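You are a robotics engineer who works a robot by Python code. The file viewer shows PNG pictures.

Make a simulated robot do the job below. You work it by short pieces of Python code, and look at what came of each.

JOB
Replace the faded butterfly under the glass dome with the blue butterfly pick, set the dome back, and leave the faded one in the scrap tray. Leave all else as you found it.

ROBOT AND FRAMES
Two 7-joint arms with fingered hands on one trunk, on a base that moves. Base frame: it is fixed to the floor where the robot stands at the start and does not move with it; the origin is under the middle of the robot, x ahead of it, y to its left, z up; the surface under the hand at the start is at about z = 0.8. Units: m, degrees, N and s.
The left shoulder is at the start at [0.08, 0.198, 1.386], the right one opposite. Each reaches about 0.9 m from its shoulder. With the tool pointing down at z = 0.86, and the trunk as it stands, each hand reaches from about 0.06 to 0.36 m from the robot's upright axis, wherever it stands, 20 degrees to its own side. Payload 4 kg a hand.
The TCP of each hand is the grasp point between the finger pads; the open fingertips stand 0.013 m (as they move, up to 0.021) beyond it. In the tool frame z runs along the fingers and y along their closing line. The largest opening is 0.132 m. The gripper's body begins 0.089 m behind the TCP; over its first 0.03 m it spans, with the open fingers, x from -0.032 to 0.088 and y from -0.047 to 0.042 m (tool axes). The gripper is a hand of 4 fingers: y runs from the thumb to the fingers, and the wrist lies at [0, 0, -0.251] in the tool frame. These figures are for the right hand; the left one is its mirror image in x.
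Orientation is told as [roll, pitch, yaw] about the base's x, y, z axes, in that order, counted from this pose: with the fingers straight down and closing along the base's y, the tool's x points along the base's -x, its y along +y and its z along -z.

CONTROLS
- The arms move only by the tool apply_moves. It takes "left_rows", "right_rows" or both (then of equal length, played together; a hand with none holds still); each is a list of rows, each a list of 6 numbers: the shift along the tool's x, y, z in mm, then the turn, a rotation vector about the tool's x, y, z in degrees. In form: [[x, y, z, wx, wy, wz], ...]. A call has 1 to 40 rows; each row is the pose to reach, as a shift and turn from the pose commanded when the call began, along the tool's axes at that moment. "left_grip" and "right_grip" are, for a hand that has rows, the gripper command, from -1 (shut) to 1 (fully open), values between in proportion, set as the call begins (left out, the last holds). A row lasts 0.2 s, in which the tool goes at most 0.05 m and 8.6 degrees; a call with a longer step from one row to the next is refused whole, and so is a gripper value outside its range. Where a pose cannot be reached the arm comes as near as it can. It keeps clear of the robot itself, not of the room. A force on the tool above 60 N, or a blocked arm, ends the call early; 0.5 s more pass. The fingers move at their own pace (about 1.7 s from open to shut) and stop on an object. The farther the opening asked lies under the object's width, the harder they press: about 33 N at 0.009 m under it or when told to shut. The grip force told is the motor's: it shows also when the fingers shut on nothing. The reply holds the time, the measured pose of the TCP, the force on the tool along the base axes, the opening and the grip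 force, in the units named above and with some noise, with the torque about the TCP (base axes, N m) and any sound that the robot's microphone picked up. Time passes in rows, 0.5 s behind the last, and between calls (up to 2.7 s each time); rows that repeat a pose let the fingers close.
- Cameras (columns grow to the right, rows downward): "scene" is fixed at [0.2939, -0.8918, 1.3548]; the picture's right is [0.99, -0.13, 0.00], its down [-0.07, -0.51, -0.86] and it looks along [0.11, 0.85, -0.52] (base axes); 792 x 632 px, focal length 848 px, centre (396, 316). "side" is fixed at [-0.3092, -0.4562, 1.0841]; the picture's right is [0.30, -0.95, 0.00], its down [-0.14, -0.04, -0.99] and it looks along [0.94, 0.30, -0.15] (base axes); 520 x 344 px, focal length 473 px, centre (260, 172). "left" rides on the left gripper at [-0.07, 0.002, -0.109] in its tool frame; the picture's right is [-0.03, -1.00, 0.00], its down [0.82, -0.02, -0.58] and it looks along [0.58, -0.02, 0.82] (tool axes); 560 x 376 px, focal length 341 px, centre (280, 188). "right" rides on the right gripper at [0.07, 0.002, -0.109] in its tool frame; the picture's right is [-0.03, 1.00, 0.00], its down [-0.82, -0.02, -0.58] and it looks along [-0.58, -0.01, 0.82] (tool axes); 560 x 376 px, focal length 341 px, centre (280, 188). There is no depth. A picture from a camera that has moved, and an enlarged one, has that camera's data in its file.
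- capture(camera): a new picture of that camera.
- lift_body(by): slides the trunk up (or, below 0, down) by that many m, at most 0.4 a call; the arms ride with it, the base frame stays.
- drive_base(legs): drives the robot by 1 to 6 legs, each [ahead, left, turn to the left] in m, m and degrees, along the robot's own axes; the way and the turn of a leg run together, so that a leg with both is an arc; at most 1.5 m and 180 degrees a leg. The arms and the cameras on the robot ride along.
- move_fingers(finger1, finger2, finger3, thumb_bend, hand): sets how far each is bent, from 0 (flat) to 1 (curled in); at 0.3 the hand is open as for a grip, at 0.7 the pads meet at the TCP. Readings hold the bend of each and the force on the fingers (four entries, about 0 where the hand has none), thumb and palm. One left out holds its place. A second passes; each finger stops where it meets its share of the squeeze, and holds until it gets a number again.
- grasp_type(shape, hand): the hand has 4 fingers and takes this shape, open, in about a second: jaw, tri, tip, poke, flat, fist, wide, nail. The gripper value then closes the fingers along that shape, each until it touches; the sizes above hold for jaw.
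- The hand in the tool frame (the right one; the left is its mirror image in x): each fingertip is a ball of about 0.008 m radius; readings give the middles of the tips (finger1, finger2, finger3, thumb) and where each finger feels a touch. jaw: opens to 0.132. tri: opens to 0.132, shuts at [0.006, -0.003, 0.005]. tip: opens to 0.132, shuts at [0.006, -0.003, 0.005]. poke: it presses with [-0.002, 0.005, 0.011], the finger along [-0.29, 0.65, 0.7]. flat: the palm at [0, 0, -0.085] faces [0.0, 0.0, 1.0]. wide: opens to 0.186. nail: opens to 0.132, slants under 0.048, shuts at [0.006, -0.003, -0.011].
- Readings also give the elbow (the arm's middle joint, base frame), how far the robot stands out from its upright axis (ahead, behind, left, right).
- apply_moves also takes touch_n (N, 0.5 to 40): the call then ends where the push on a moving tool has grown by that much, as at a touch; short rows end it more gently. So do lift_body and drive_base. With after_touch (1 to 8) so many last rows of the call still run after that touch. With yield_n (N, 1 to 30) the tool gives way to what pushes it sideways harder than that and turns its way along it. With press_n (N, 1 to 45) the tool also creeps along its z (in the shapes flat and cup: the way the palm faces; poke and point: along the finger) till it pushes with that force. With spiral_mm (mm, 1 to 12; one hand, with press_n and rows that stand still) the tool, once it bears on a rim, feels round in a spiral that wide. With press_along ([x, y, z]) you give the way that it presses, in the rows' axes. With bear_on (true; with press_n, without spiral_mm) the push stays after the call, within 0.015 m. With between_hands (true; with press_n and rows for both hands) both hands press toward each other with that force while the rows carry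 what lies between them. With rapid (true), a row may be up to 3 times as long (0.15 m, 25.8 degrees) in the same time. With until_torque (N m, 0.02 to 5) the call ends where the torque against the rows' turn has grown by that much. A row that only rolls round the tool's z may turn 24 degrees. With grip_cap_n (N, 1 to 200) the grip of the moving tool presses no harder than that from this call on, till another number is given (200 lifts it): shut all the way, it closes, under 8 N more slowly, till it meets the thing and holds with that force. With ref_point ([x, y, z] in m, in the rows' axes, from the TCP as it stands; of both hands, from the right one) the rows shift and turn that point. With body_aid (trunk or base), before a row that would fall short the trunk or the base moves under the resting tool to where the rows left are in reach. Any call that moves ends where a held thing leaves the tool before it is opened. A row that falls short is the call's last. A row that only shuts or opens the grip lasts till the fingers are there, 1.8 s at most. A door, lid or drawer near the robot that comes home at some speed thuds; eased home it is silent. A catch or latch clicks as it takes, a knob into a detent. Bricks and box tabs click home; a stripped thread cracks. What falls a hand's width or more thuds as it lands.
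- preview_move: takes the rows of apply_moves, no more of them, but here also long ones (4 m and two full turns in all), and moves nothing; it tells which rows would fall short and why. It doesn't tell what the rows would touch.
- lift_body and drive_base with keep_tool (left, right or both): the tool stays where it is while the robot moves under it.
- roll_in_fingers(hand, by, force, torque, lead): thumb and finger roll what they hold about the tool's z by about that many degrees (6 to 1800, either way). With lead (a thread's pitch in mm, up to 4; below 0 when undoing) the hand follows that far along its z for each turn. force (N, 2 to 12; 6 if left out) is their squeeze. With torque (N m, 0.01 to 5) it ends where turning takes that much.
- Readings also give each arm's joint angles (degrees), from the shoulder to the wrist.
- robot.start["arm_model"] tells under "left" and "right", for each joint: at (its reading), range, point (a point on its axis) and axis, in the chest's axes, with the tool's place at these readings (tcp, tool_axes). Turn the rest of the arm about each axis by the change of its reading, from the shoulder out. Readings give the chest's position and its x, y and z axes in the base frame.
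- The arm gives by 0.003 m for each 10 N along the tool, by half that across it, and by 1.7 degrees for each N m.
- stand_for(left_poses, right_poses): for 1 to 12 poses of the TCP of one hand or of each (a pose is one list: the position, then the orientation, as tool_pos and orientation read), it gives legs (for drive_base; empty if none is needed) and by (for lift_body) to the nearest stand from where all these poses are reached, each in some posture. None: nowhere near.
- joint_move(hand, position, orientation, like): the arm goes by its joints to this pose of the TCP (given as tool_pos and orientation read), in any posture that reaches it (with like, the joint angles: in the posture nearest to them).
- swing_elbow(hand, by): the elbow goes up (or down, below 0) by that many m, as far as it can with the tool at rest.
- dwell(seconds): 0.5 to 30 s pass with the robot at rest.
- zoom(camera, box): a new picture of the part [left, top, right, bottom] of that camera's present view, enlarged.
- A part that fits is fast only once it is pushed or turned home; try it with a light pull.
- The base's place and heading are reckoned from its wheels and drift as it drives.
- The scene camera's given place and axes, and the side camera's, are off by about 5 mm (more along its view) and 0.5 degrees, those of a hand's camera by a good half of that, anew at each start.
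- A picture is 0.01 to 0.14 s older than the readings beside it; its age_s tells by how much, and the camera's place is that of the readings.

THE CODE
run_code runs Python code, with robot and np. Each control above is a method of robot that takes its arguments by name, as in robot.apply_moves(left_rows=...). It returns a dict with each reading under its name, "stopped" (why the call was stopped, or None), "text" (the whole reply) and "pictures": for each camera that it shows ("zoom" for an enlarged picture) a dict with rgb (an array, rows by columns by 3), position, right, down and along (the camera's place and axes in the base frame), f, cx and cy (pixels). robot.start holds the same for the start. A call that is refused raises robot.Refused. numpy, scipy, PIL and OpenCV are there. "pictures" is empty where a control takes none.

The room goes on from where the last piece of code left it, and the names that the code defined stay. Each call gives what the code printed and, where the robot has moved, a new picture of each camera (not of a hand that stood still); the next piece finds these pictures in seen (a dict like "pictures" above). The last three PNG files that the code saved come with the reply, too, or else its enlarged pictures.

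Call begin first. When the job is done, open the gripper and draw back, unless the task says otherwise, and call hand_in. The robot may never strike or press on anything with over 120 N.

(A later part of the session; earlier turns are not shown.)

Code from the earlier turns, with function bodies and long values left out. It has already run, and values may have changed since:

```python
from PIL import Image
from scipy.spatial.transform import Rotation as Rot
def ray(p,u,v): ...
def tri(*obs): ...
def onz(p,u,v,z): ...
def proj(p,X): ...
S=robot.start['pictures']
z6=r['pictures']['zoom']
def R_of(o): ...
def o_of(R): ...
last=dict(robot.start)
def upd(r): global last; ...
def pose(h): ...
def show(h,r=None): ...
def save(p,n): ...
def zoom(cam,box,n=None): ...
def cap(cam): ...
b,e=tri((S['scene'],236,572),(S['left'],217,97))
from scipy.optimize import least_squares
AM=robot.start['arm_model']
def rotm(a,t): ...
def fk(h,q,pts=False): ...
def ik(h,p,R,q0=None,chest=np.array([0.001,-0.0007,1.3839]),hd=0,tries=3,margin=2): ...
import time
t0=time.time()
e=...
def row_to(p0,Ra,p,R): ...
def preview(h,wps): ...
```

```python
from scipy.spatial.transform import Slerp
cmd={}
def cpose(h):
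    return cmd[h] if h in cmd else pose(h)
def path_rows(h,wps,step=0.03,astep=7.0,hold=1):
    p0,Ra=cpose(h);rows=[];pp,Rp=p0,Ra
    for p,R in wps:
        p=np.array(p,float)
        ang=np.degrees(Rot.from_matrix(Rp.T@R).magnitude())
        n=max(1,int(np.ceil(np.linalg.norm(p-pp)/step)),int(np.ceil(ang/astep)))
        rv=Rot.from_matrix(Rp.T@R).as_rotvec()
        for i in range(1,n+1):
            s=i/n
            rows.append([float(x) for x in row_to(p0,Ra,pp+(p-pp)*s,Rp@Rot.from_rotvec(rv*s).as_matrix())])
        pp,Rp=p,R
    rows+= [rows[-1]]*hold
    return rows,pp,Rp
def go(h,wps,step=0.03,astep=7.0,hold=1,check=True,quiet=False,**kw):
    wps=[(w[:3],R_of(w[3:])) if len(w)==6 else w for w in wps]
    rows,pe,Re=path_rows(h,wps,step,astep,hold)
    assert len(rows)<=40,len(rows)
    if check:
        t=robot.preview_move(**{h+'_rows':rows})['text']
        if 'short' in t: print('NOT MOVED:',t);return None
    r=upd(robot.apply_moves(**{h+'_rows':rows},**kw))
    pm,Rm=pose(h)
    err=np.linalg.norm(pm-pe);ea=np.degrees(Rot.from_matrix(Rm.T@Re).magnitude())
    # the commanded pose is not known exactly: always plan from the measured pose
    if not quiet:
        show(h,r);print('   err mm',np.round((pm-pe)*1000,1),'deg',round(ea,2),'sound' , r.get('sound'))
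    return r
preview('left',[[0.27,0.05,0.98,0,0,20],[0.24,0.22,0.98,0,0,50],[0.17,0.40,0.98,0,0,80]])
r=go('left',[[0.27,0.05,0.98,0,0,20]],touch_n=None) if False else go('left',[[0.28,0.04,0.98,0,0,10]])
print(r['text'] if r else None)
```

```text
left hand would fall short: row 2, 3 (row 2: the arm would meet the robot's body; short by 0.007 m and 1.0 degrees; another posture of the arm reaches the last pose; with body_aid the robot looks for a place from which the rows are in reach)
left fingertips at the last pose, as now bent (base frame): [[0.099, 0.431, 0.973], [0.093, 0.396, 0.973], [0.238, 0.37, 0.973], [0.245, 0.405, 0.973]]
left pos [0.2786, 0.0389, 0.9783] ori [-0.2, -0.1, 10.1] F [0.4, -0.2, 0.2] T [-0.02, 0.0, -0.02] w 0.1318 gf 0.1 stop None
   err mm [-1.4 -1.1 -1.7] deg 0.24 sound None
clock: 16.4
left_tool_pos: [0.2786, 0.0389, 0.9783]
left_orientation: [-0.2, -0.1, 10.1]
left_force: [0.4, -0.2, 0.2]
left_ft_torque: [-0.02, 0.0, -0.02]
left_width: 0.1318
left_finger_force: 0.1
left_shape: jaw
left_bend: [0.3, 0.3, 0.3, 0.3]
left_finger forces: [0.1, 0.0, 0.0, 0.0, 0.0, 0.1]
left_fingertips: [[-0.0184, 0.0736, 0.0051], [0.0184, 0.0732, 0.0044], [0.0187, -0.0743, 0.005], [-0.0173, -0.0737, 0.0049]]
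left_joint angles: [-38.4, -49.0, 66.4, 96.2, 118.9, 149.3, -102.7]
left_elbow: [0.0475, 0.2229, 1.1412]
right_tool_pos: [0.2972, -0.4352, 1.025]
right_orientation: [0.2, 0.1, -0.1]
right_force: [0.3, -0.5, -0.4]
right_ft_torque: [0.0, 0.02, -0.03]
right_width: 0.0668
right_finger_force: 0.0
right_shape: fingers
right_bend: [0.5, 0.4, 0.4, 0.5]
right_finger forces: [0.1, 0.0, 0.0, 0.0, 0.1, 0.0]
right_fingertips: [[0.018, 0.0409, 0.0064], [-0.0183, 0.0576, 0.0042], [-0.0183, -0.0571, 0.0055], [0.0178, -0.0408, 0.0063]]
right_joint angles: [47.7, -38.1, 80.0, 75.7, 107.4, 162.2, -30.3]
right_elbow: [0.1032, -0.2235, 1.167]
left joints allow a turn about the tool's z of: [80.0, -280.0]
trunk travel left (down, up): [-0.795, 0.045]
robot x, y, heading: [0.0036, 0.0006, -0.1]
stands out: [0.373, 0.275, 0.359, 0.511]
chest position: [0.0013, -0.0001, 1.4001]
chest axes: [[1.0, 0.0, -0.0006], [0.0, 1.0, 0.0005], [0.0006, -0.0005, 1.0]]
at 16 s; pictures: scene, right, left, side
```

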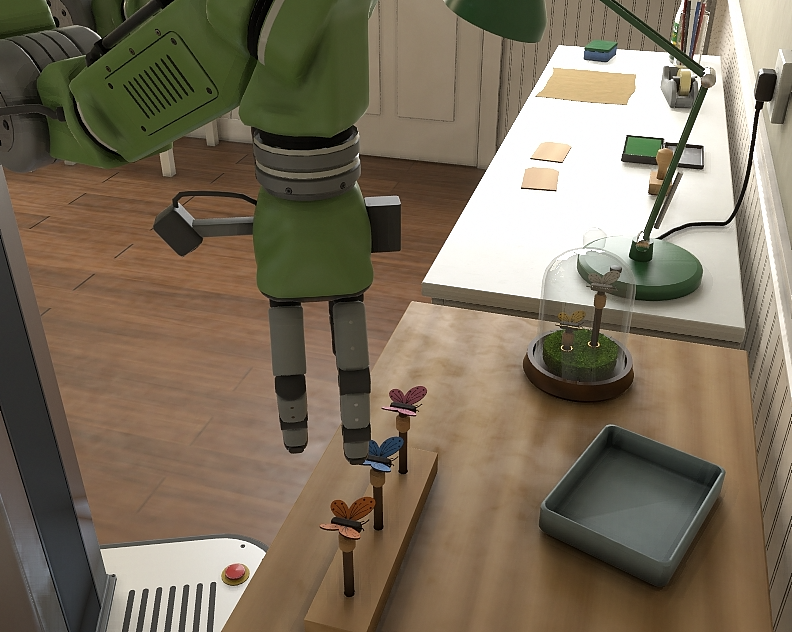

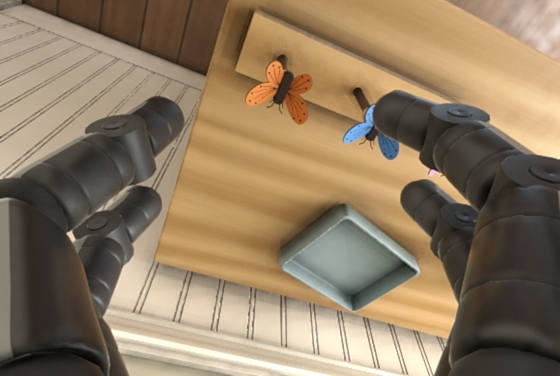

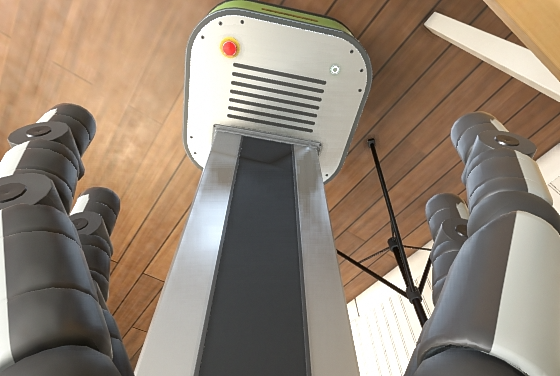

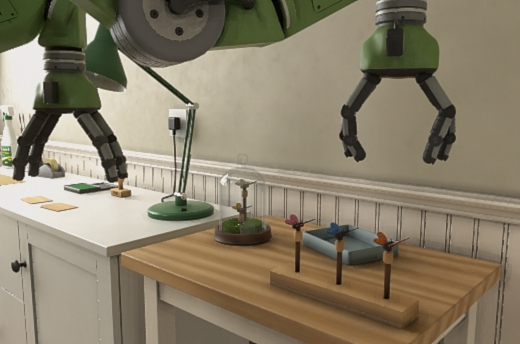

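```python
print(tri((S['scene'],497,22),(seen['side'],106,78)))
r=go('left',[[0.325,0.12,0.96,0,0,35],[0.335,0.27,0.96,0,0,65],[0.27,0.42,0.96,0,0,95]])
if r: print(r['left_joint angles'],r['chest position'],r['stands out'])
preview('right',[[0.45,-0.3,1.03,0,0,66],[0.606,-0.113,1.03,0,0,66],[0.606,-0.113,0.975,0,0,66],[0.606,-0.113,1.10,0,0,66],[0.622,-0.112,0.899,0,0,66],[0.58,-0.35,0.85,0,0,66],[0.352,-0.35,0.888,0,0,66],[0.352,-0.35,0.98,0,0,66],[0.477,-0.064,0.96,0,0,66],[0.477,-0.064,1.1,0,0,66]])
```

```text
(array([0.5508, 0.1532, 1.1323]), array([0.003, 0.003]))
NOT MOVED: left hand would fall short: row 9 (row 9: the arm would meet the robot's body; short by 0.021 m and 4.0 degrees; another posture of the arm reaches the last pose; with body_aid the robot looks for a place from which the rows are in reach)
left fingertips at the last pose, as now bent (base frame): [[0.195, 0.433, 0.956], [0.198, 0.397, 0.956], [0.346, 0.41, 0.956], [0.343, 0.446, 0.956]]
every row is in reach
right fingertips at the last pose, as now bent (base frame): [[0.433, -0.065, 1.092], [0.432, -0.025, 1.093], [0.537, -0.071, 1.094], [0.507, -0.098, 1.093]]
at 16 s; pictures: scene, side
```

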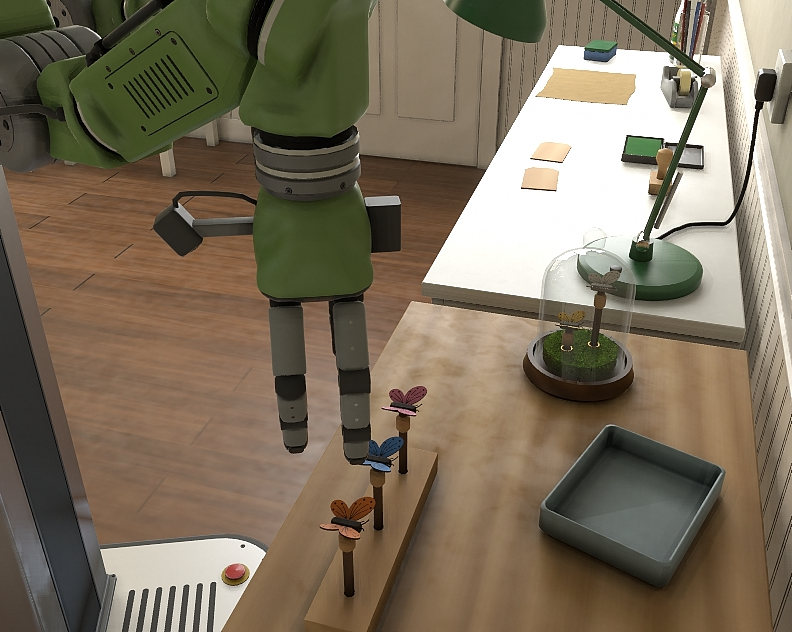

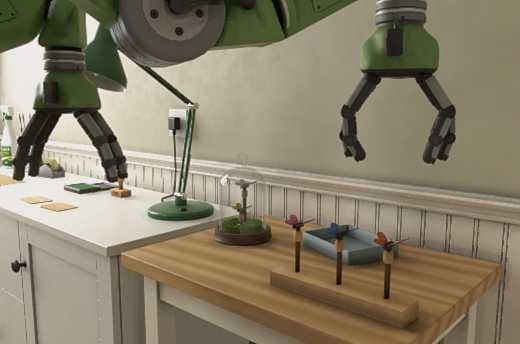

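```python
r=go('right',[[0.45,-0.30,1.04,0,0,50],[0.555,-0.225,1.04,0,0,66]],right_grip=1)
print(r['right_joint angles'],r['chest position'],r['right_elbow'])
A1=cap('right');print({k:v for k,v in A1.items() if k!='rgb'})
c=proj(A1,[0.6,-0.13,0.9]);print(c)
A1z=zoom('right',[c[0]-110,c[1]-75,c[0]+110,c[1]+125],'z1.png')
```

```text
right pos [0.5531, -0.2276, 1.039] ori [0.0, 0.0, 66.1] F [-0.3, 0.3, -0.3] T [-0.03, -0.01, 0.03] w 0.1317 gf 0.1 stop None
   err mm [-1.9 -2.6 -1. ] deg 0.1 sound None
[3.6, 2.5, 65.3, 44.5, 120.8, 146.7, -38.9] [0.0017, 0.0, 1.4063] [0.2588, -0.2068, 1.2076]
{'position': array([ 0.5248, -0.2912,  1.1466]), 'right': array([-0.9037,  0.4282, -0.0013]), 'down': array([0.3488, 0.7378, 0.5779]), 'along': array([ 0.2484,  0.5218, -0.8162]), 'f': 341.3, 'cx': 280.0, 'cy': 188.0, 'age_s': 0.026}
[281.5582 190.9778]
at 20 s; pictures: scene, right, side, z1.png
```

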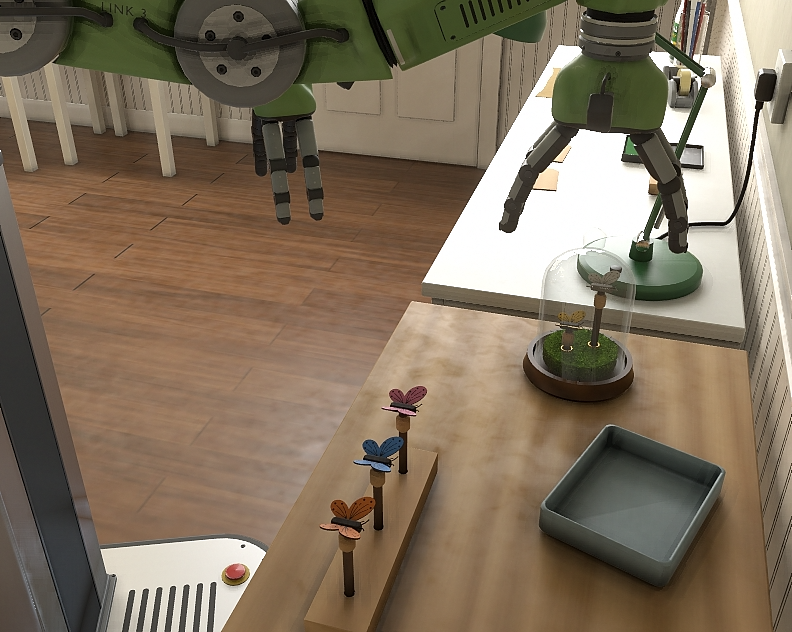

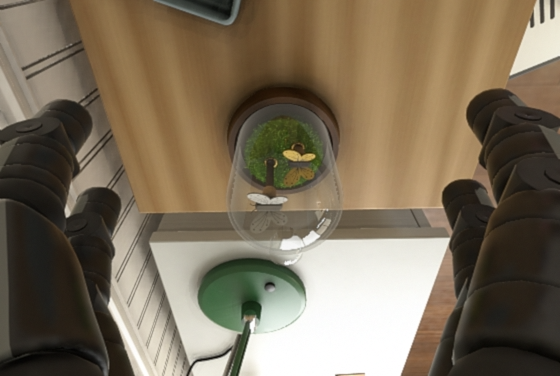

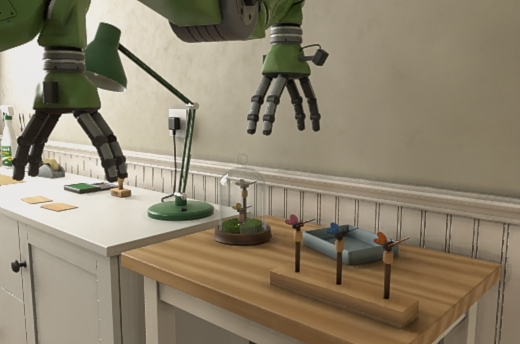

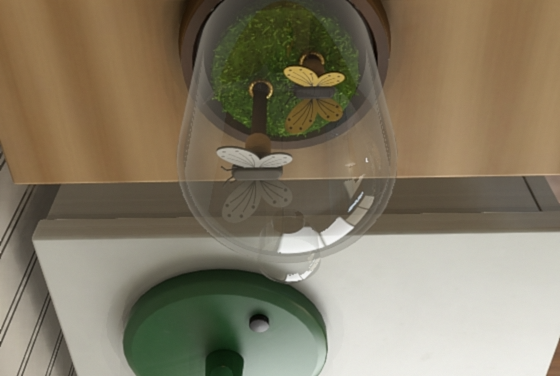

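```python
def zoom_at(cam,X,half,n=None,base=None):
    b=base or cap(cam);c=proj(b,X);H,W=b['rgb'].shape[:2]
    hw=half;hh=half*H/W
    l=np.clip(c[0]-hw,0,W-2*hw);t=np.clip(c[1]-hh,0,H-2*hh)
    p=zoom(cam,[l,t,l+2*hw,t+2*hh],n);return p
A1a=zoom_at('right',[0.607,-0.129,0.90],110,'z1.png');A1a['tool']=pose('right')
r=go('right',[[0.50,-0.13,1.04,0,0,20]],hold=2)
A2=zoom_at('right',[0.607,-0.129,0.92],120,'z2.png');A2['tool']=pose('right')
r=go('right',[[0.55,-0.21,1.04,0,0,60],[0.62,-0.23,1.04,0,0,95]],hold=2)
A3=zoom_at('right',[0.607,-0.129,0.92],120,'z3.png');A3['tool']=pose('right')
```

```text
right pos [0.5027, -0.1274, 1.0382] ori [-0.2, -0.1, 20.0] F [-0.5, 0.8, -0.7] T [0.0, -0.02, 0.0] w 0.1317 gf 0.0 stop None
   err mm [ 2.7  2.6 -1.8] deg 0.22 sound None
right pos [0.6199, -0.2327, 1.0398] ori [0.2, 0.2, 94.9] F [-0.2, 0.3, 0.1] T [0.01, 0.0, 0.01] w 0.1317 gf 0.0 stop None
   err mm [-0.1 -2.7 -0.2] deg 0.3 sound None
at 26 s; pictures: scene, right, side, z1.png, z2.png, z3.png
```

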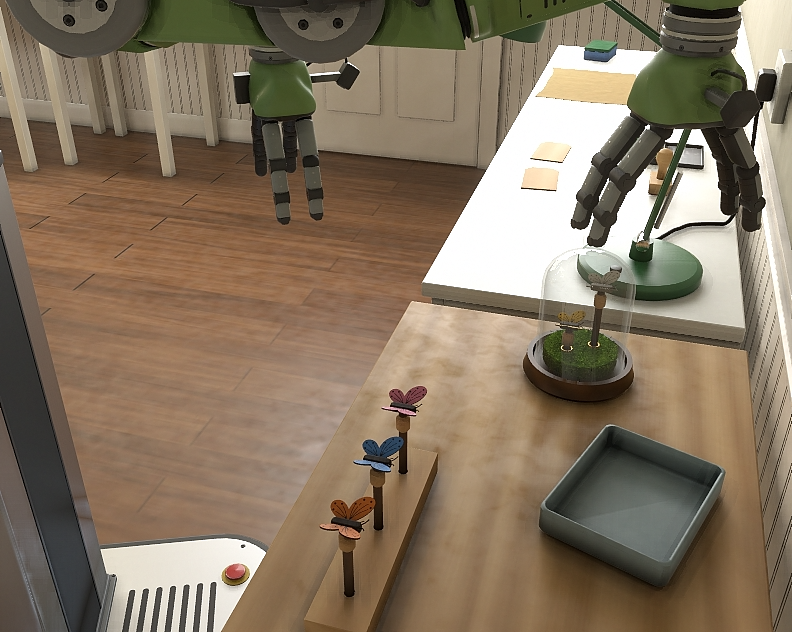

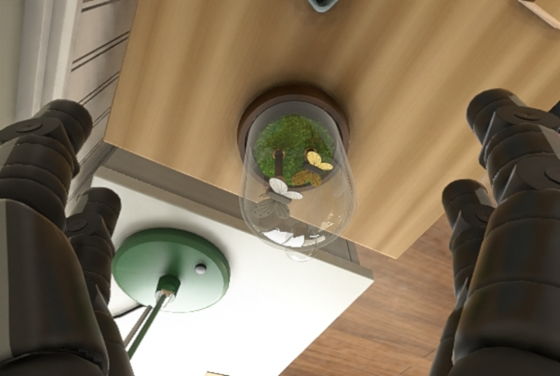

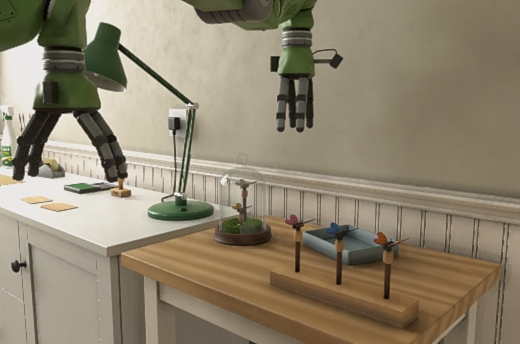

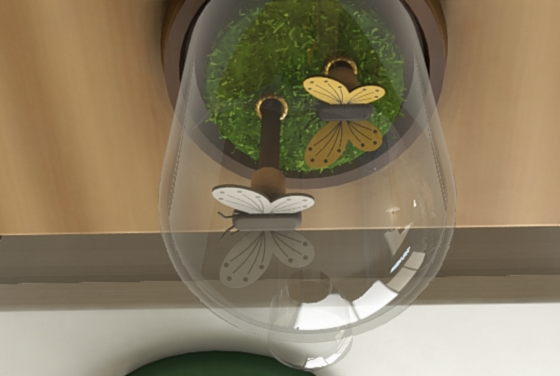

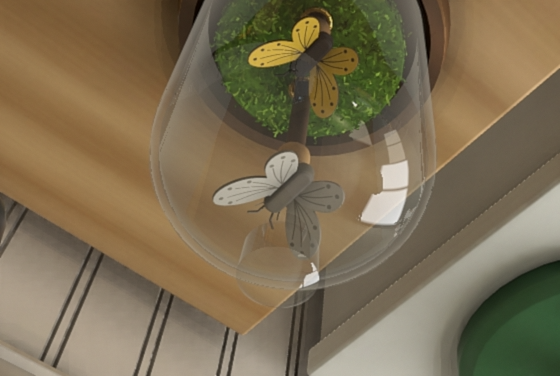

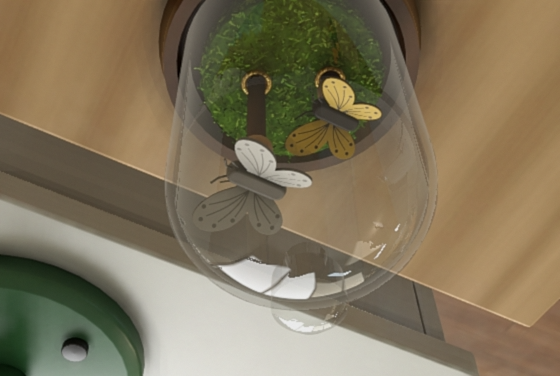

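```python
fb=tri((A1a,267,220),(A2,289,189),(A3,256,182));print('faded body',fb)
print('socket',tri((A1a,271,108),(A3,256,84),(A2,300,91)), tri((z6,389,512),(A1a,271,108),(A3,256,84)))
kn=tri((A1a,311,325),(A2,279,263),(A3,310,294));print('knob',kn)
print('yellow',tri((A1a,345,112),(A2,313,54),(A3,337,118)))
print('faded bead',tri((A1a,268,184),(A2,295,160),(A3,258,151)))
print('table corner',tri((A3,528,327),(S['scene'],412,302)))
PIN=np.array([0.018,0,0.005])
def tcp_for(P,o): 
    R=R_of(o);return (np.array(P)-R@PIN,R)
def pin(h='right'):
    p,R=pose(h);return p+R@PIN
YAW=65
r=go('right',[tcp_for([0.599,-0.13,1.035],[0,0,YAW])],hold=2)
r=upd(robot.move_fingers(hand='right',finger1=0.53,thumb_bend=0.53,finger2=0.4,finger3=0.4))
print(pin(),r['right_fingertips'])
B1=zoom_at('scene',[0.599,-0.13,0.995],70,'z1.png')
B2=zoom_at('side',[0.599,-0.13,0.995],45,'z2.png')
p,R=pose('right')
for t in r['right_fingertips']:
    X=p+R@np.array(t);print(X,proj(B1,X),proj(B2,X))
```

```text
faded body (array([ 0.6152, -0.1243,  0.9083]), array([0.0004, 0.0008, 0.0013]))
socket (array([ 0.615 , -0.126 ,  0.8356]), array([0.0007, 0.0018, 0.0011])) (array([ 0.6156, -0.1257,  0.836 ]), array([0.0007, 0.0015, 0.0011]))
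knob (array([ 0.5983, -0.1261,  0.9684]), array([0.0006, 0.0008, 0.0014]))
yellow (array([ 0.5813, -0.1278,  0.8645]), array([0.0005, 0.0011, 0.0014]))
faded bead (array([ 0.615 , -0.1244,  0.8879]), array([0.001 , 0.0001, 0.0009]))
table corner (array([0.4353, 0.0559, 0.8021]), array([0.0022, 0.0022]))
right pos [0.6065, -0.1118, 1.0401] ori [0.1, 0.1, 64.9] F [0.1, -0.4, 0.0] T [-0.07, 0.03, -0.01] w 0.1317 gf 0.1 stop None
   err mm [-0.1  1.9  0.1] deg 0.17 sound None
[ 0.5989 -0.1279  1.0351] [[0.018, 0.06, 0.0098], [-0.0173, 0.0759, 0.0042], [-0.0179, -0.0757, 0.0044], [0.018, -0.0653, 0.0086]]
[ 0.5445 -0.1026  1.0304] [80.7486 91.6868] [131.8973  83.6064]
[ 0.545  -0.0638  1.036 ] [ 29.5317 -13.6432] [27.6708 65.2718]
[ 0.6827 -0.1274  1.0355] [874.1757  79.5979] [329.5234  51.4302]
[ 0.6581 -0.1555  1.0314] [801.6106 168.6775] [380.4564  66.5301]
at 28 s; pictures: scene, right, side, z1.png, z2.png
```

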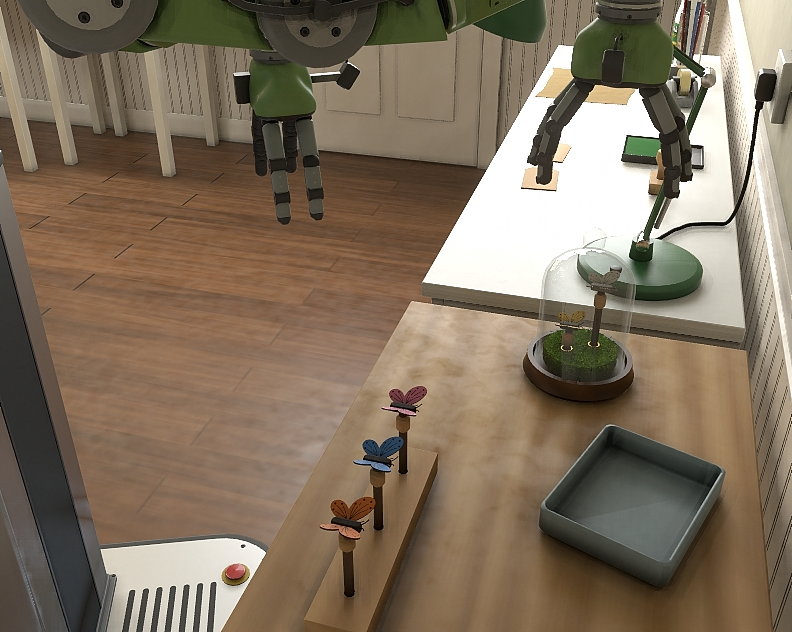

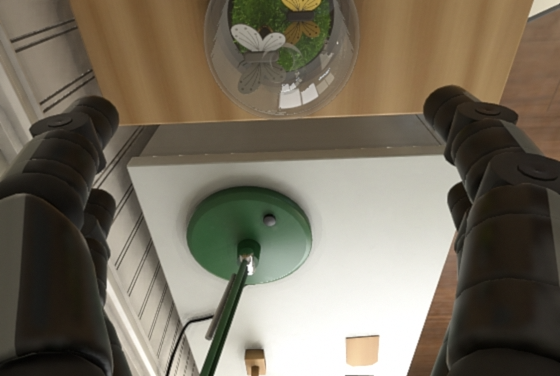

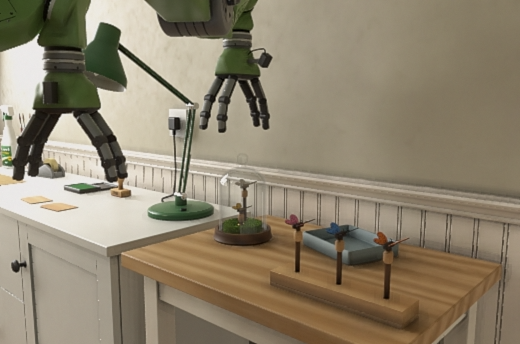

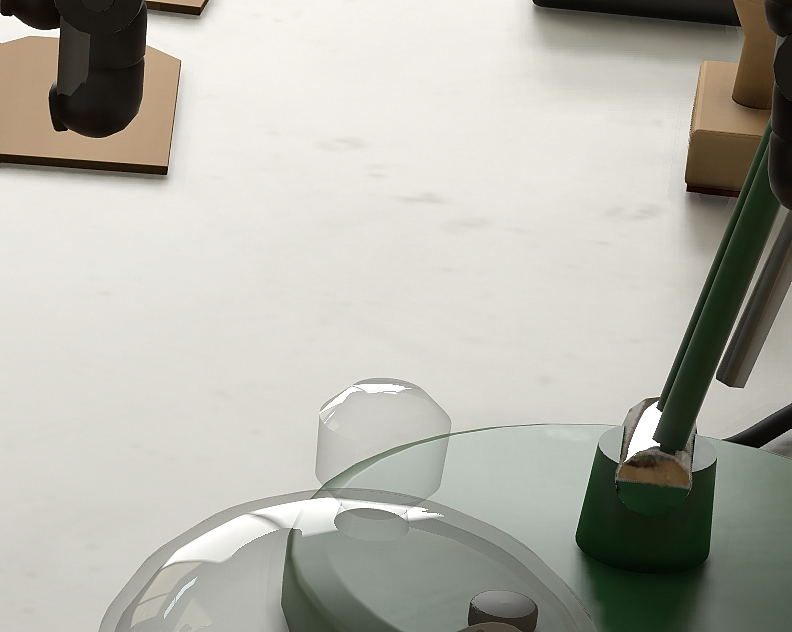

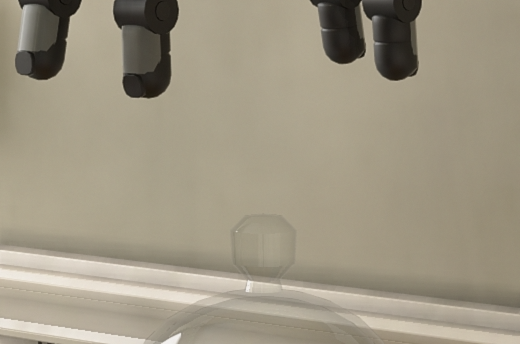

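```python
r=upd(robot.dwell(seconds=1.5));print(r['right_fingertips'],r['right_bend'])
KN=np.array([0.5980,-0.1257,0.9680])
r=go('right',[tcp_for(KN+[0,0,0.03],[0,0,YAW])],step=0.01,hold=3)
print(pin(),r['right_fingertips'],r['right_bend'])
B1=zoom_at('scene',[0.599,-0.13,0.985],70,'z1.png')
B2=zoom_at('side',[0.599,-0.13,0.985],45,'z2.png')
B3=zoom('right',[170,30,390,178],'z3.png')
p,R=pose('right')
for t in r['right_fingertips']:
    X=p+R@np.array(t);print(X,proj(B1,X),proj(B2,X),proj(B3,X))
print('knob',proj(B1,KN),proj(B2,KN),proj(B3,KN))
```

```text
[[0.0182, 0.053, 0.0102], [-0.0173, 0.0759, 0.0042], [-0.0179, -0.0757, 0.0044], [0.018, -0.0653, 0.0086]] [0.42, 0.28, 0.28, 0.31]
right pos [0.6043, -0.1099, 1.0042] ori [-0.1, -0.4, 64.8] F [0.0, -0.1, 0.7] T [-0.02, 0.01, 0.0] w 0.1007 gf 0.1 stop None
   err mm [-1.3 -0.5  1.2] deg 0.46 sound None
[ 0.5967 -0.1262  0.9991] [[0.0177, 0.0499, 0.0103], [-0.0173, 0.0759, 0.0042], [-0.0179, -0.0757, 0.0044], [0.018, -0.0653, 0.0086]] [0.44, 0.28, 0.28, 0.31]
[ 0.5517 -0.1046  0.9937] [109.7432 230.9513] [146.7556 161.1094] [639.8708 210.0194]
[ 0.543  -0.0619  1.    ] [  6.6884 112.1569] [ 21.9496 141.5735] [767.4923 425.4255]
[ 0.6804 -0.1259  1.0001] [831.1984 209.5023] [324.2733 115.3361] [-160.1887  444.724 ]
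[ 0.6558 -0.1539  0.9956] [757.9391 303.3126] [374.5242 134.1606] [-155.6792  230.5012]
knob [373.467  392.7569] [251.1313 222.2771] [287.3879 158.908 ]
at 32 s; pictures: scene, right, side, z1.png, z2.png, z3.png
```

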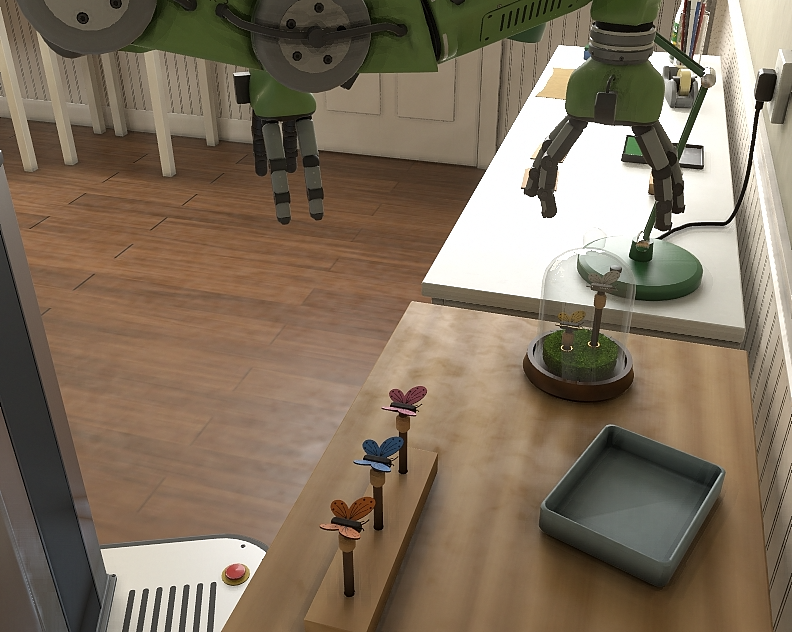

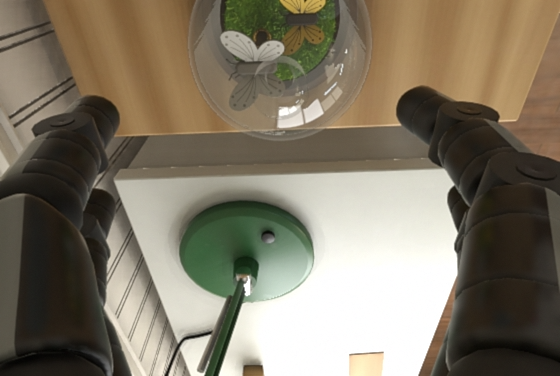

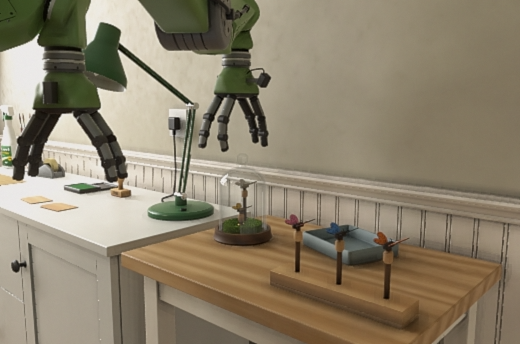

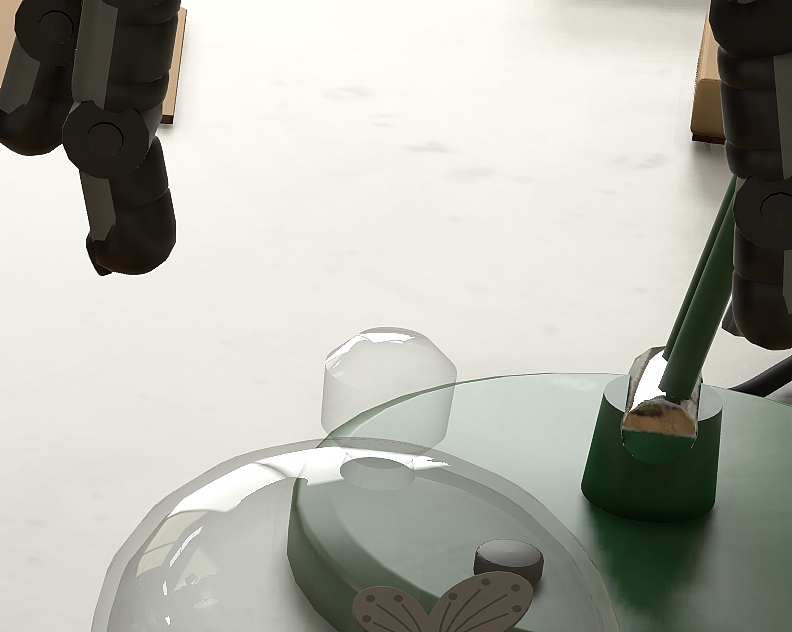

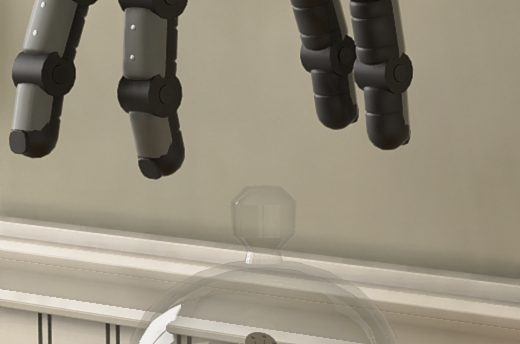

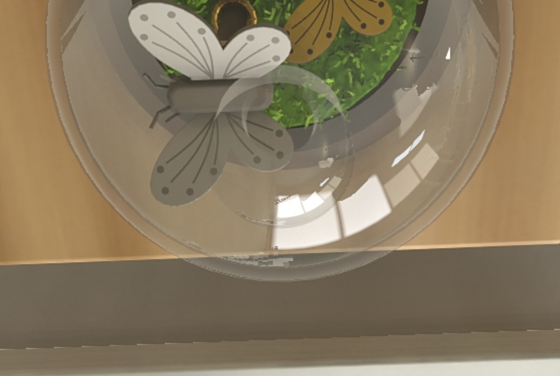

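```python
r=go('right',[tcp_for(KN+[0,0,0.05],[0,0,YAW])],step=0.01,hold=3)
def fs(r): print(r['right_shape'],r['right_width'],r['right_finger_force'],r['right_finger forces'],r['right_bend'],[t[1:] for t in r['right_fingertips']],r['clock'])
fs(r)
r=upd(robot.move_fingers(hand='right',finger1=0.53,thumb_bend=0.53,finger2=0.4,finger3=0.4));fs(r)
r=upd(robot.dwell(seconds=1));fs(r)
r=upd(robot.apply_moves(right_rows=[[0]*6]*2,right_grip=-0.2));fs(r)
r=upd(robot.move_fingers(hand='right',finger2=0.4,finger3=0.4));fs(r)
r=upd(robot.move_fingers(hand='right',finger1=0.62,thumb_bend=0.62));fs(r)
r=upd(robot.dwell(seconds=1));fs(r)
r=upd(robot.move_fingers(hand='right',finger1=0.56,thumb_bend=0.56));fs(r)
r=upd(robot.dwell(seconds=1));fs(r)
```

```text
right pos [0.6072, -0.108, 1.0232] ori [-0.2, 0.1, 65.4] F [-0.3, 0.0, -0.8] T [0.01, -0.01, -0.02] w 0.1007 gf 0.1 stop None
   err mm [1.6 1.4 0.2] deg 0.46 sound None
fingers 0.1007 0.1 [0.1, 0.0, 0.0, 0.0, 0.1, 0.1] [0.44, 0.28, 0.28, 0.31] [[0.0499, 0.0103], [0.0759, 0.0042], [-0.0757, 0.0044], [-0.0653, 0.0086]] 32.6
fingers 0.0929 0.0 [0.0, 0.0, 0.0, 0.0, 0.0, 0.1] [0.45, 0.28, 0.28, 0.33] [[0.0481, 0.0083], [0.0759, 0.0042], [-0.0757, 0.0044], [-0.0599, 0.009]] 33.9
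fingers 0.0828 0.0 [0.1, 0.0, 0.0, 0.0, 0.0, 0.0] [0.48, 0.28, 0.28, 0.35] [[0.0429, 0.0075], [0.0759, 0.0042], [-0.0757, 0.0044], [-0.0552, 0.0097]] 34.9
tip 0.0521 0.0 [0.0, 0.0, 0.1, 0.0, 0.1, 0.0] [0.55, 0.54, 0.54, 0.54] [[0.033, 0.0052], [0.0339, 0.0055], [-0.0339, 0.0053], [-0.0346, 0.0071]] 36.8
fingers 0.0535 0.0 [0.1, 0.1, 0.1, 0.1, 0.0, 0.1] [0.54, 0.41, 0.41, 0.53] [[0.034, 0.005], [0.0551, 0.005], [-0.0543, 0.0047], [-0.035, 0.0055]] 38.1
fingers 0.0277 0.0 [0.0, 0.1, 0.1, 0.1, 0.0, 0.0] [0.62, 0.4, 0.4, 0.62] [[0.0206, 0.0045], [0.0575, 0.0052], [-0.0565, 0.0045], [-0.0211, 0.0046]] 39.3
fingers 0.0276 0.1 [0.0, 0.0, 0.0, 0.0, 0.0, 0.0] [0.62, 0.4, 0.4, 0.62] [[0.0206, 0.0045], [0.0575, 0.0052], [-0.0565, 0.0045], [-0.0211, 0.0046]] 40.3
fingers 0.0456 0.0 [0.1, 0.0, 0.0, 0.0, 0.0, 0.0] [0.57, 0.4, 0.4, 0.56] [[0.0303, 0.0053], [0.0575, 0.0052], [-0.0565, 0.0045], [-0.0315, 0.0062]] 41.1
fingers 0.0468 0.1 [0.1, 0.0, 0.1, 0.0, 0.0, 0.0] [0.56, 0.4, 0.4, 0.56] [[0.0314, 0.0048], [0.0575, 0.0052], [-0.0565, 0.0045], [-0.0308, 0.0047]] 42.1
at 42 s; pictures: scene, right, side
```

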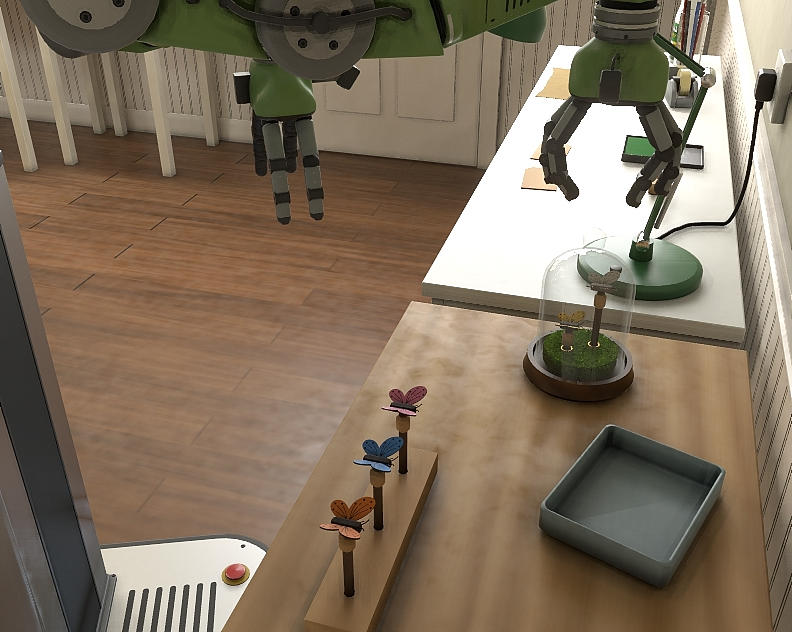

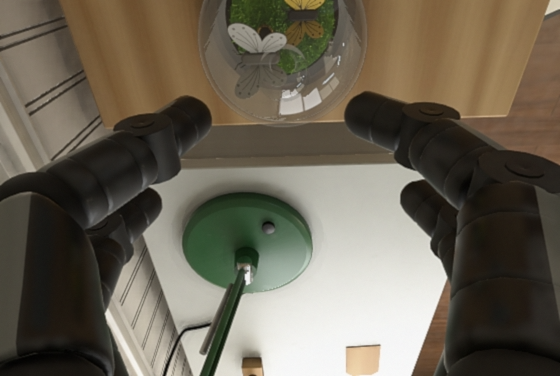

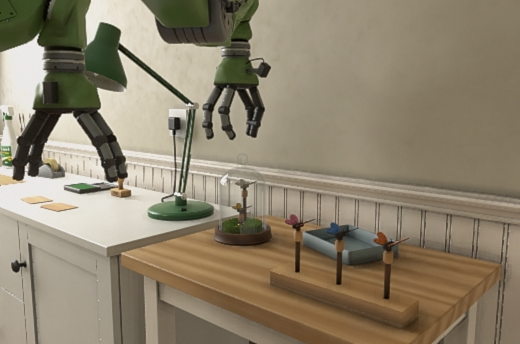

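```python
def settle(h,p,R,tol=0.0006,n=3,**kw):
    for i in range(n):
        pm,Rm=pose(h)
        if np.linalg.norm(pm-p)<tol and np.degrees(Rot.from_matrix(Rm.T@R).magnitude())<0.35: break
        go(h,[(p,R)],step=0.005,hold=2,check=False,quiet=True,**kw)
    pm,Rm=pose(h);print('settled err',np.round((pm-p)*1000,1),np.round(np.degrees(Rot.from_matrix(Rm@R.T).as_rotvec()),2))
CAL={'scene':np.array([19/4797,1/4797]),'side':np.array([13/2730,-7.3/2730])}
def cal(p,cam):
    q=dict(p);q['cx']=p['cx']+CAL[cam][0]*p['f'];q['cy']=p['cy']+CAL[cam][1]*p['f'];return q
from PIL import ImageDraw
def mark(p,pts,n,col=(255,0,0)):
    im=Image.fromarray(p['rgb']).copy();d=ImageDraw.Draw(im)
    for X in pts:
        u,v=proj(p,X);d.line([u-5,v,u+5,v],fill=col);d.line([u,v-5,u,v+5],fill=col)
    im.save(n)
def tips(h='right'):
    p,R=pose(h);return [p+R@np.array(t) for t in last[h+'_fingertips']]
KN=np.array([0.5972,-0.1257,0.9675])
T=tcp_for(KN+[0,0,-0.002],[0,0,YAW])
r=go('right',[T],step=0.008,hold=2,touch_n=5,grip_cap_n=24)
settle('right',*T)
B1=cal(zoom_at('scene',KN,70),'scene');mark(B1,tips()+[KN],'z1.png')
B2=cal(zoom_at('side',KN,45),'side');mark(B2,tips()+[KN],'z2.png')
B3=zoom('right',[150,40,410,215]);mark(B3,tips()+[KN],'z3.png')
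```

```text
right pos [0.6041, -0.109, 0.9707] ori [-0.1, 0.3, 64.9] F [0.1, -0.3, 0.5] T [0.0, 0.0, 0.03] w 0.0468 gf 0.0 stop None
   err mm [-0.7  0.4  0.2] deg 0.33 sound None
settled err [-0.4 -0.9  0.5] [0.27 0.1  0.4 ]
at 47 s; pictures: scene, right, side, z1.png, z2.png, z3.png
```

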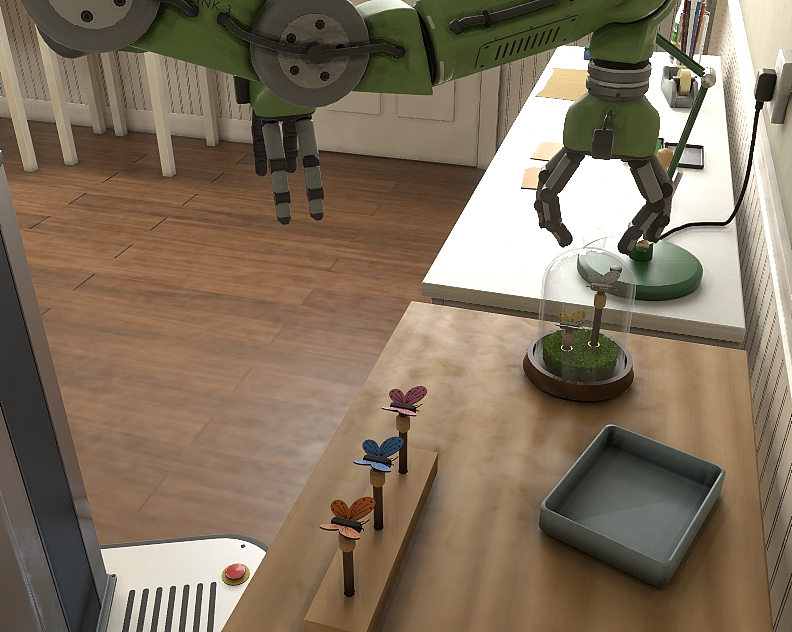

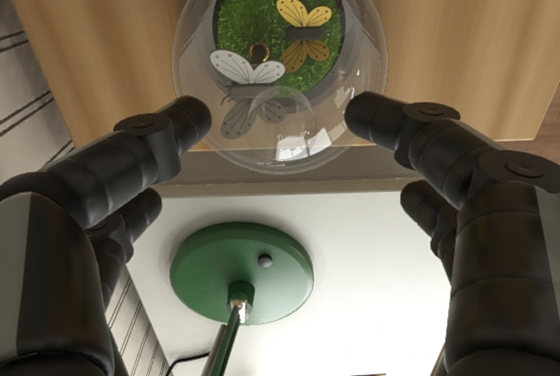

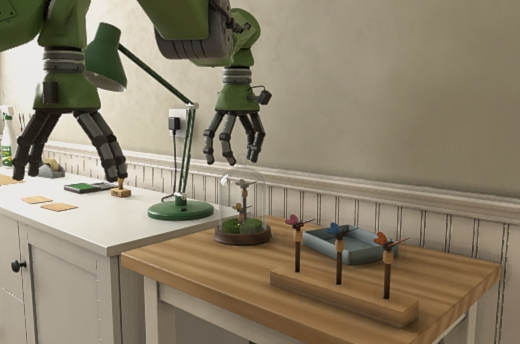

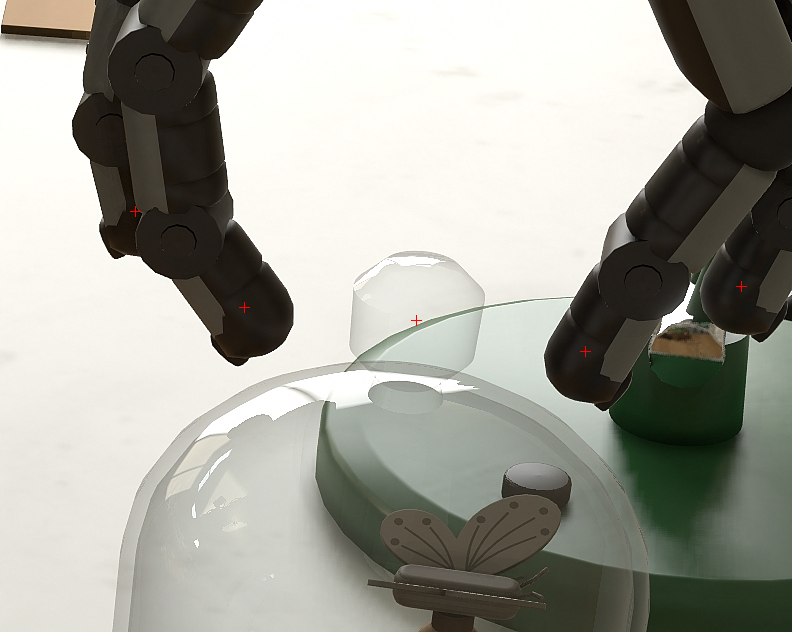

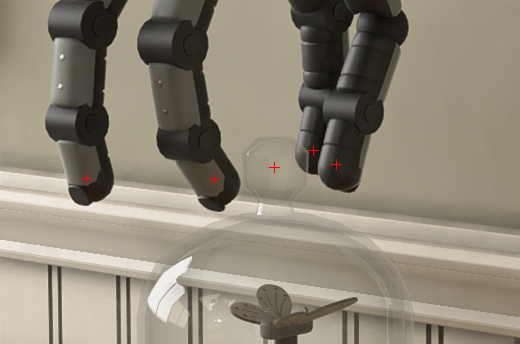

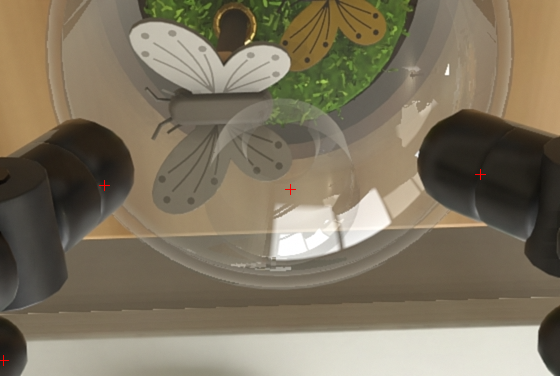

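```python
r=upd(robot.apply_moves(right_rows=[[-0.8,0.3,0,0,0,0]]*2));show('right')
r=upd(robot.move_fingers(hand='right',finger1=0.615,thumb_bend=0.615));fs(r);show('right')
r=upd(robot.move_fingers(hand='right',finger1=0.72,thumb_bend=0.72));fs(r);show('right')
r=upd(robot.dwell(seconds=1));fs(r);show('right');print(r['text'])
B1=cal(zoom_at('scene',[0.598,-0.126,0.90],120),'scene');mark(B1,tips()+[KN],'z1.png')
B2=cal(zoom_at('side',KN,45),'side');mark(B2,tips()+[KN],'z2.png')
B3=zoom('right',[150,40,410,215]);mark(B3,tips()+[KN],'z3.png')
```

```text
right pos [0.6055, -0.1085, 0.9702] ori [0.2, -0.2, 65.4] F [-0.6, -0.1, 0.3] T [0.01, 0.01, 0.01] w 0.0468 gf 0.1 stop None
fingers 0.0309 0.0 [0.0, 0.0, 0.0, 0.1, 0.0, 0.0] [0.61, 0.4, 0.4, 0.61] [[0.0225, 0.0052], [0.0575, 0.0052], [-0.0565, 0.0045], [-0.023, 0.0042]] 48.3
right pos [0.6055, -0.1085, 0.9702] ori [0.2, -0.2, 65.4] F [0.3, 0.4, 0.5] T [0.0, -0.01, 0.0] w 0.0309 gf 0.0 stop None
fingers 0.0182 14.0 [12.4, 0.0, 0.0, 0.0, 15.3, 0.0] [0.56, 0.4, 0.4, 0.73] [[0.03, 0.0073], [0.0575, 0.0052], [-0.0565, 0.0045], [-0.0033, 0.0031]] 49.6
right pos [0.6068, -0.1077, 0.9719] ori [0.4, 0.0, 65.5] F [1.9, 0.5, 2.2] T [0.04, 0.22, 0.0] w 0.0182 gf 14.0 stop None
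fingers 0.0175 12.8 [11.2, 0.0, 0.1, 0.0, 14.7, 0.0] [0.55, 0.4, 0.4, 0.74] [[0.0305, 0.0093], [0.0575, 0.0052], [-0.0565, 0.0045], [0.0, 0.0005]] 50.6
right pos [0.6054, -0.1083, 0.9698] ori [0.3, 0.0, 65.5] F [2.0, -0.7, 0.7] T [0.0, 0.05, 0.07] w 0.0175 gf 12.8 stop None
clock: 50.6
left_tool_pos: [0.2792, 0.0401, 0.9787]
left_orientation: [-0.3, 0.0, 10.1]
left_force: [0.1, 1.0, -0.2]
left_mean force: [0.37, -0.26, -0.18]
left_ft_torque: [0.03, 0.01, 0.0]
left_width: 0.1318
left_finger_force: 0.0
left_shape: jaw
left_bend: [0.3, 0.3, 0.3, 0.3]
left_finger forces: [0.0, 0.1, 0.0, 0.0, 0.1, 0.0]
left_fingertips: [[-0.0184, 0.0736, 0.0051], [0.0184, 0.0732, 0.0044], [0.0187, -0.0743, 0.005], [-0.0173, -0.0737, 0.0049]]
left_joint angles: [-38.5, -48.4, 64.4, 96.9, 119.9, 147.9, -101.5]
left_elbow: [0.0467, 0.2246, 1.1444]
right_tool_pos: [0.6054, -0.1083, 0.9698]
right_orientation: [0.3, 0.0, 65.5]
right_force: [2.0, -0.7, 0.7]
right_mean force: [2.62, -0.27, 1.24]
right_ft_torque: [0.0, 0.05, 0.07]
right_width: 0.0175
right_finger_force: 12.8
right_shape: fingers
right_bend: [0.55, 0.4, 0.4, 0.74]
right_finger forces: [11.2, 0.0, 0.1, 0.0, 14.7, 0.0]
right_fingertips: [[0.0177, 0.0305, 0.0093], [-0.0184, 0.0575, 0.0052], [-0.0182, -0.0565, 0.0045], [0.018, 0.0, 0.0005]]
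right_touch: [[0.0171, 0.0277, 0.0051], -, -, [0.0174, 0.0052, 0.0009]]
right_joint angles: [-9.4, 22.5, 35.1, 44.8, 134.3, 128.5, -12.0]
right_elbow: [0.3024, -0.1626, 1.1922]
trunk travel left (down, up): [-0.817, 0.023]
robot x, y, heading: [0.0036, 0.0006, -0.1]
stands out: [0.685, 0.275, 0.359, 0.276]
chest position: [0.0035, -0.0001, 1.4062]
chest axes: [[1.0, 0.0, -0.0023], [0.0, 1.0, 0.0], [0.0023, 0.0, 1.0]]
at 51 s; pictures: scene, right, side, z1.png, z2.png, z3.png
```

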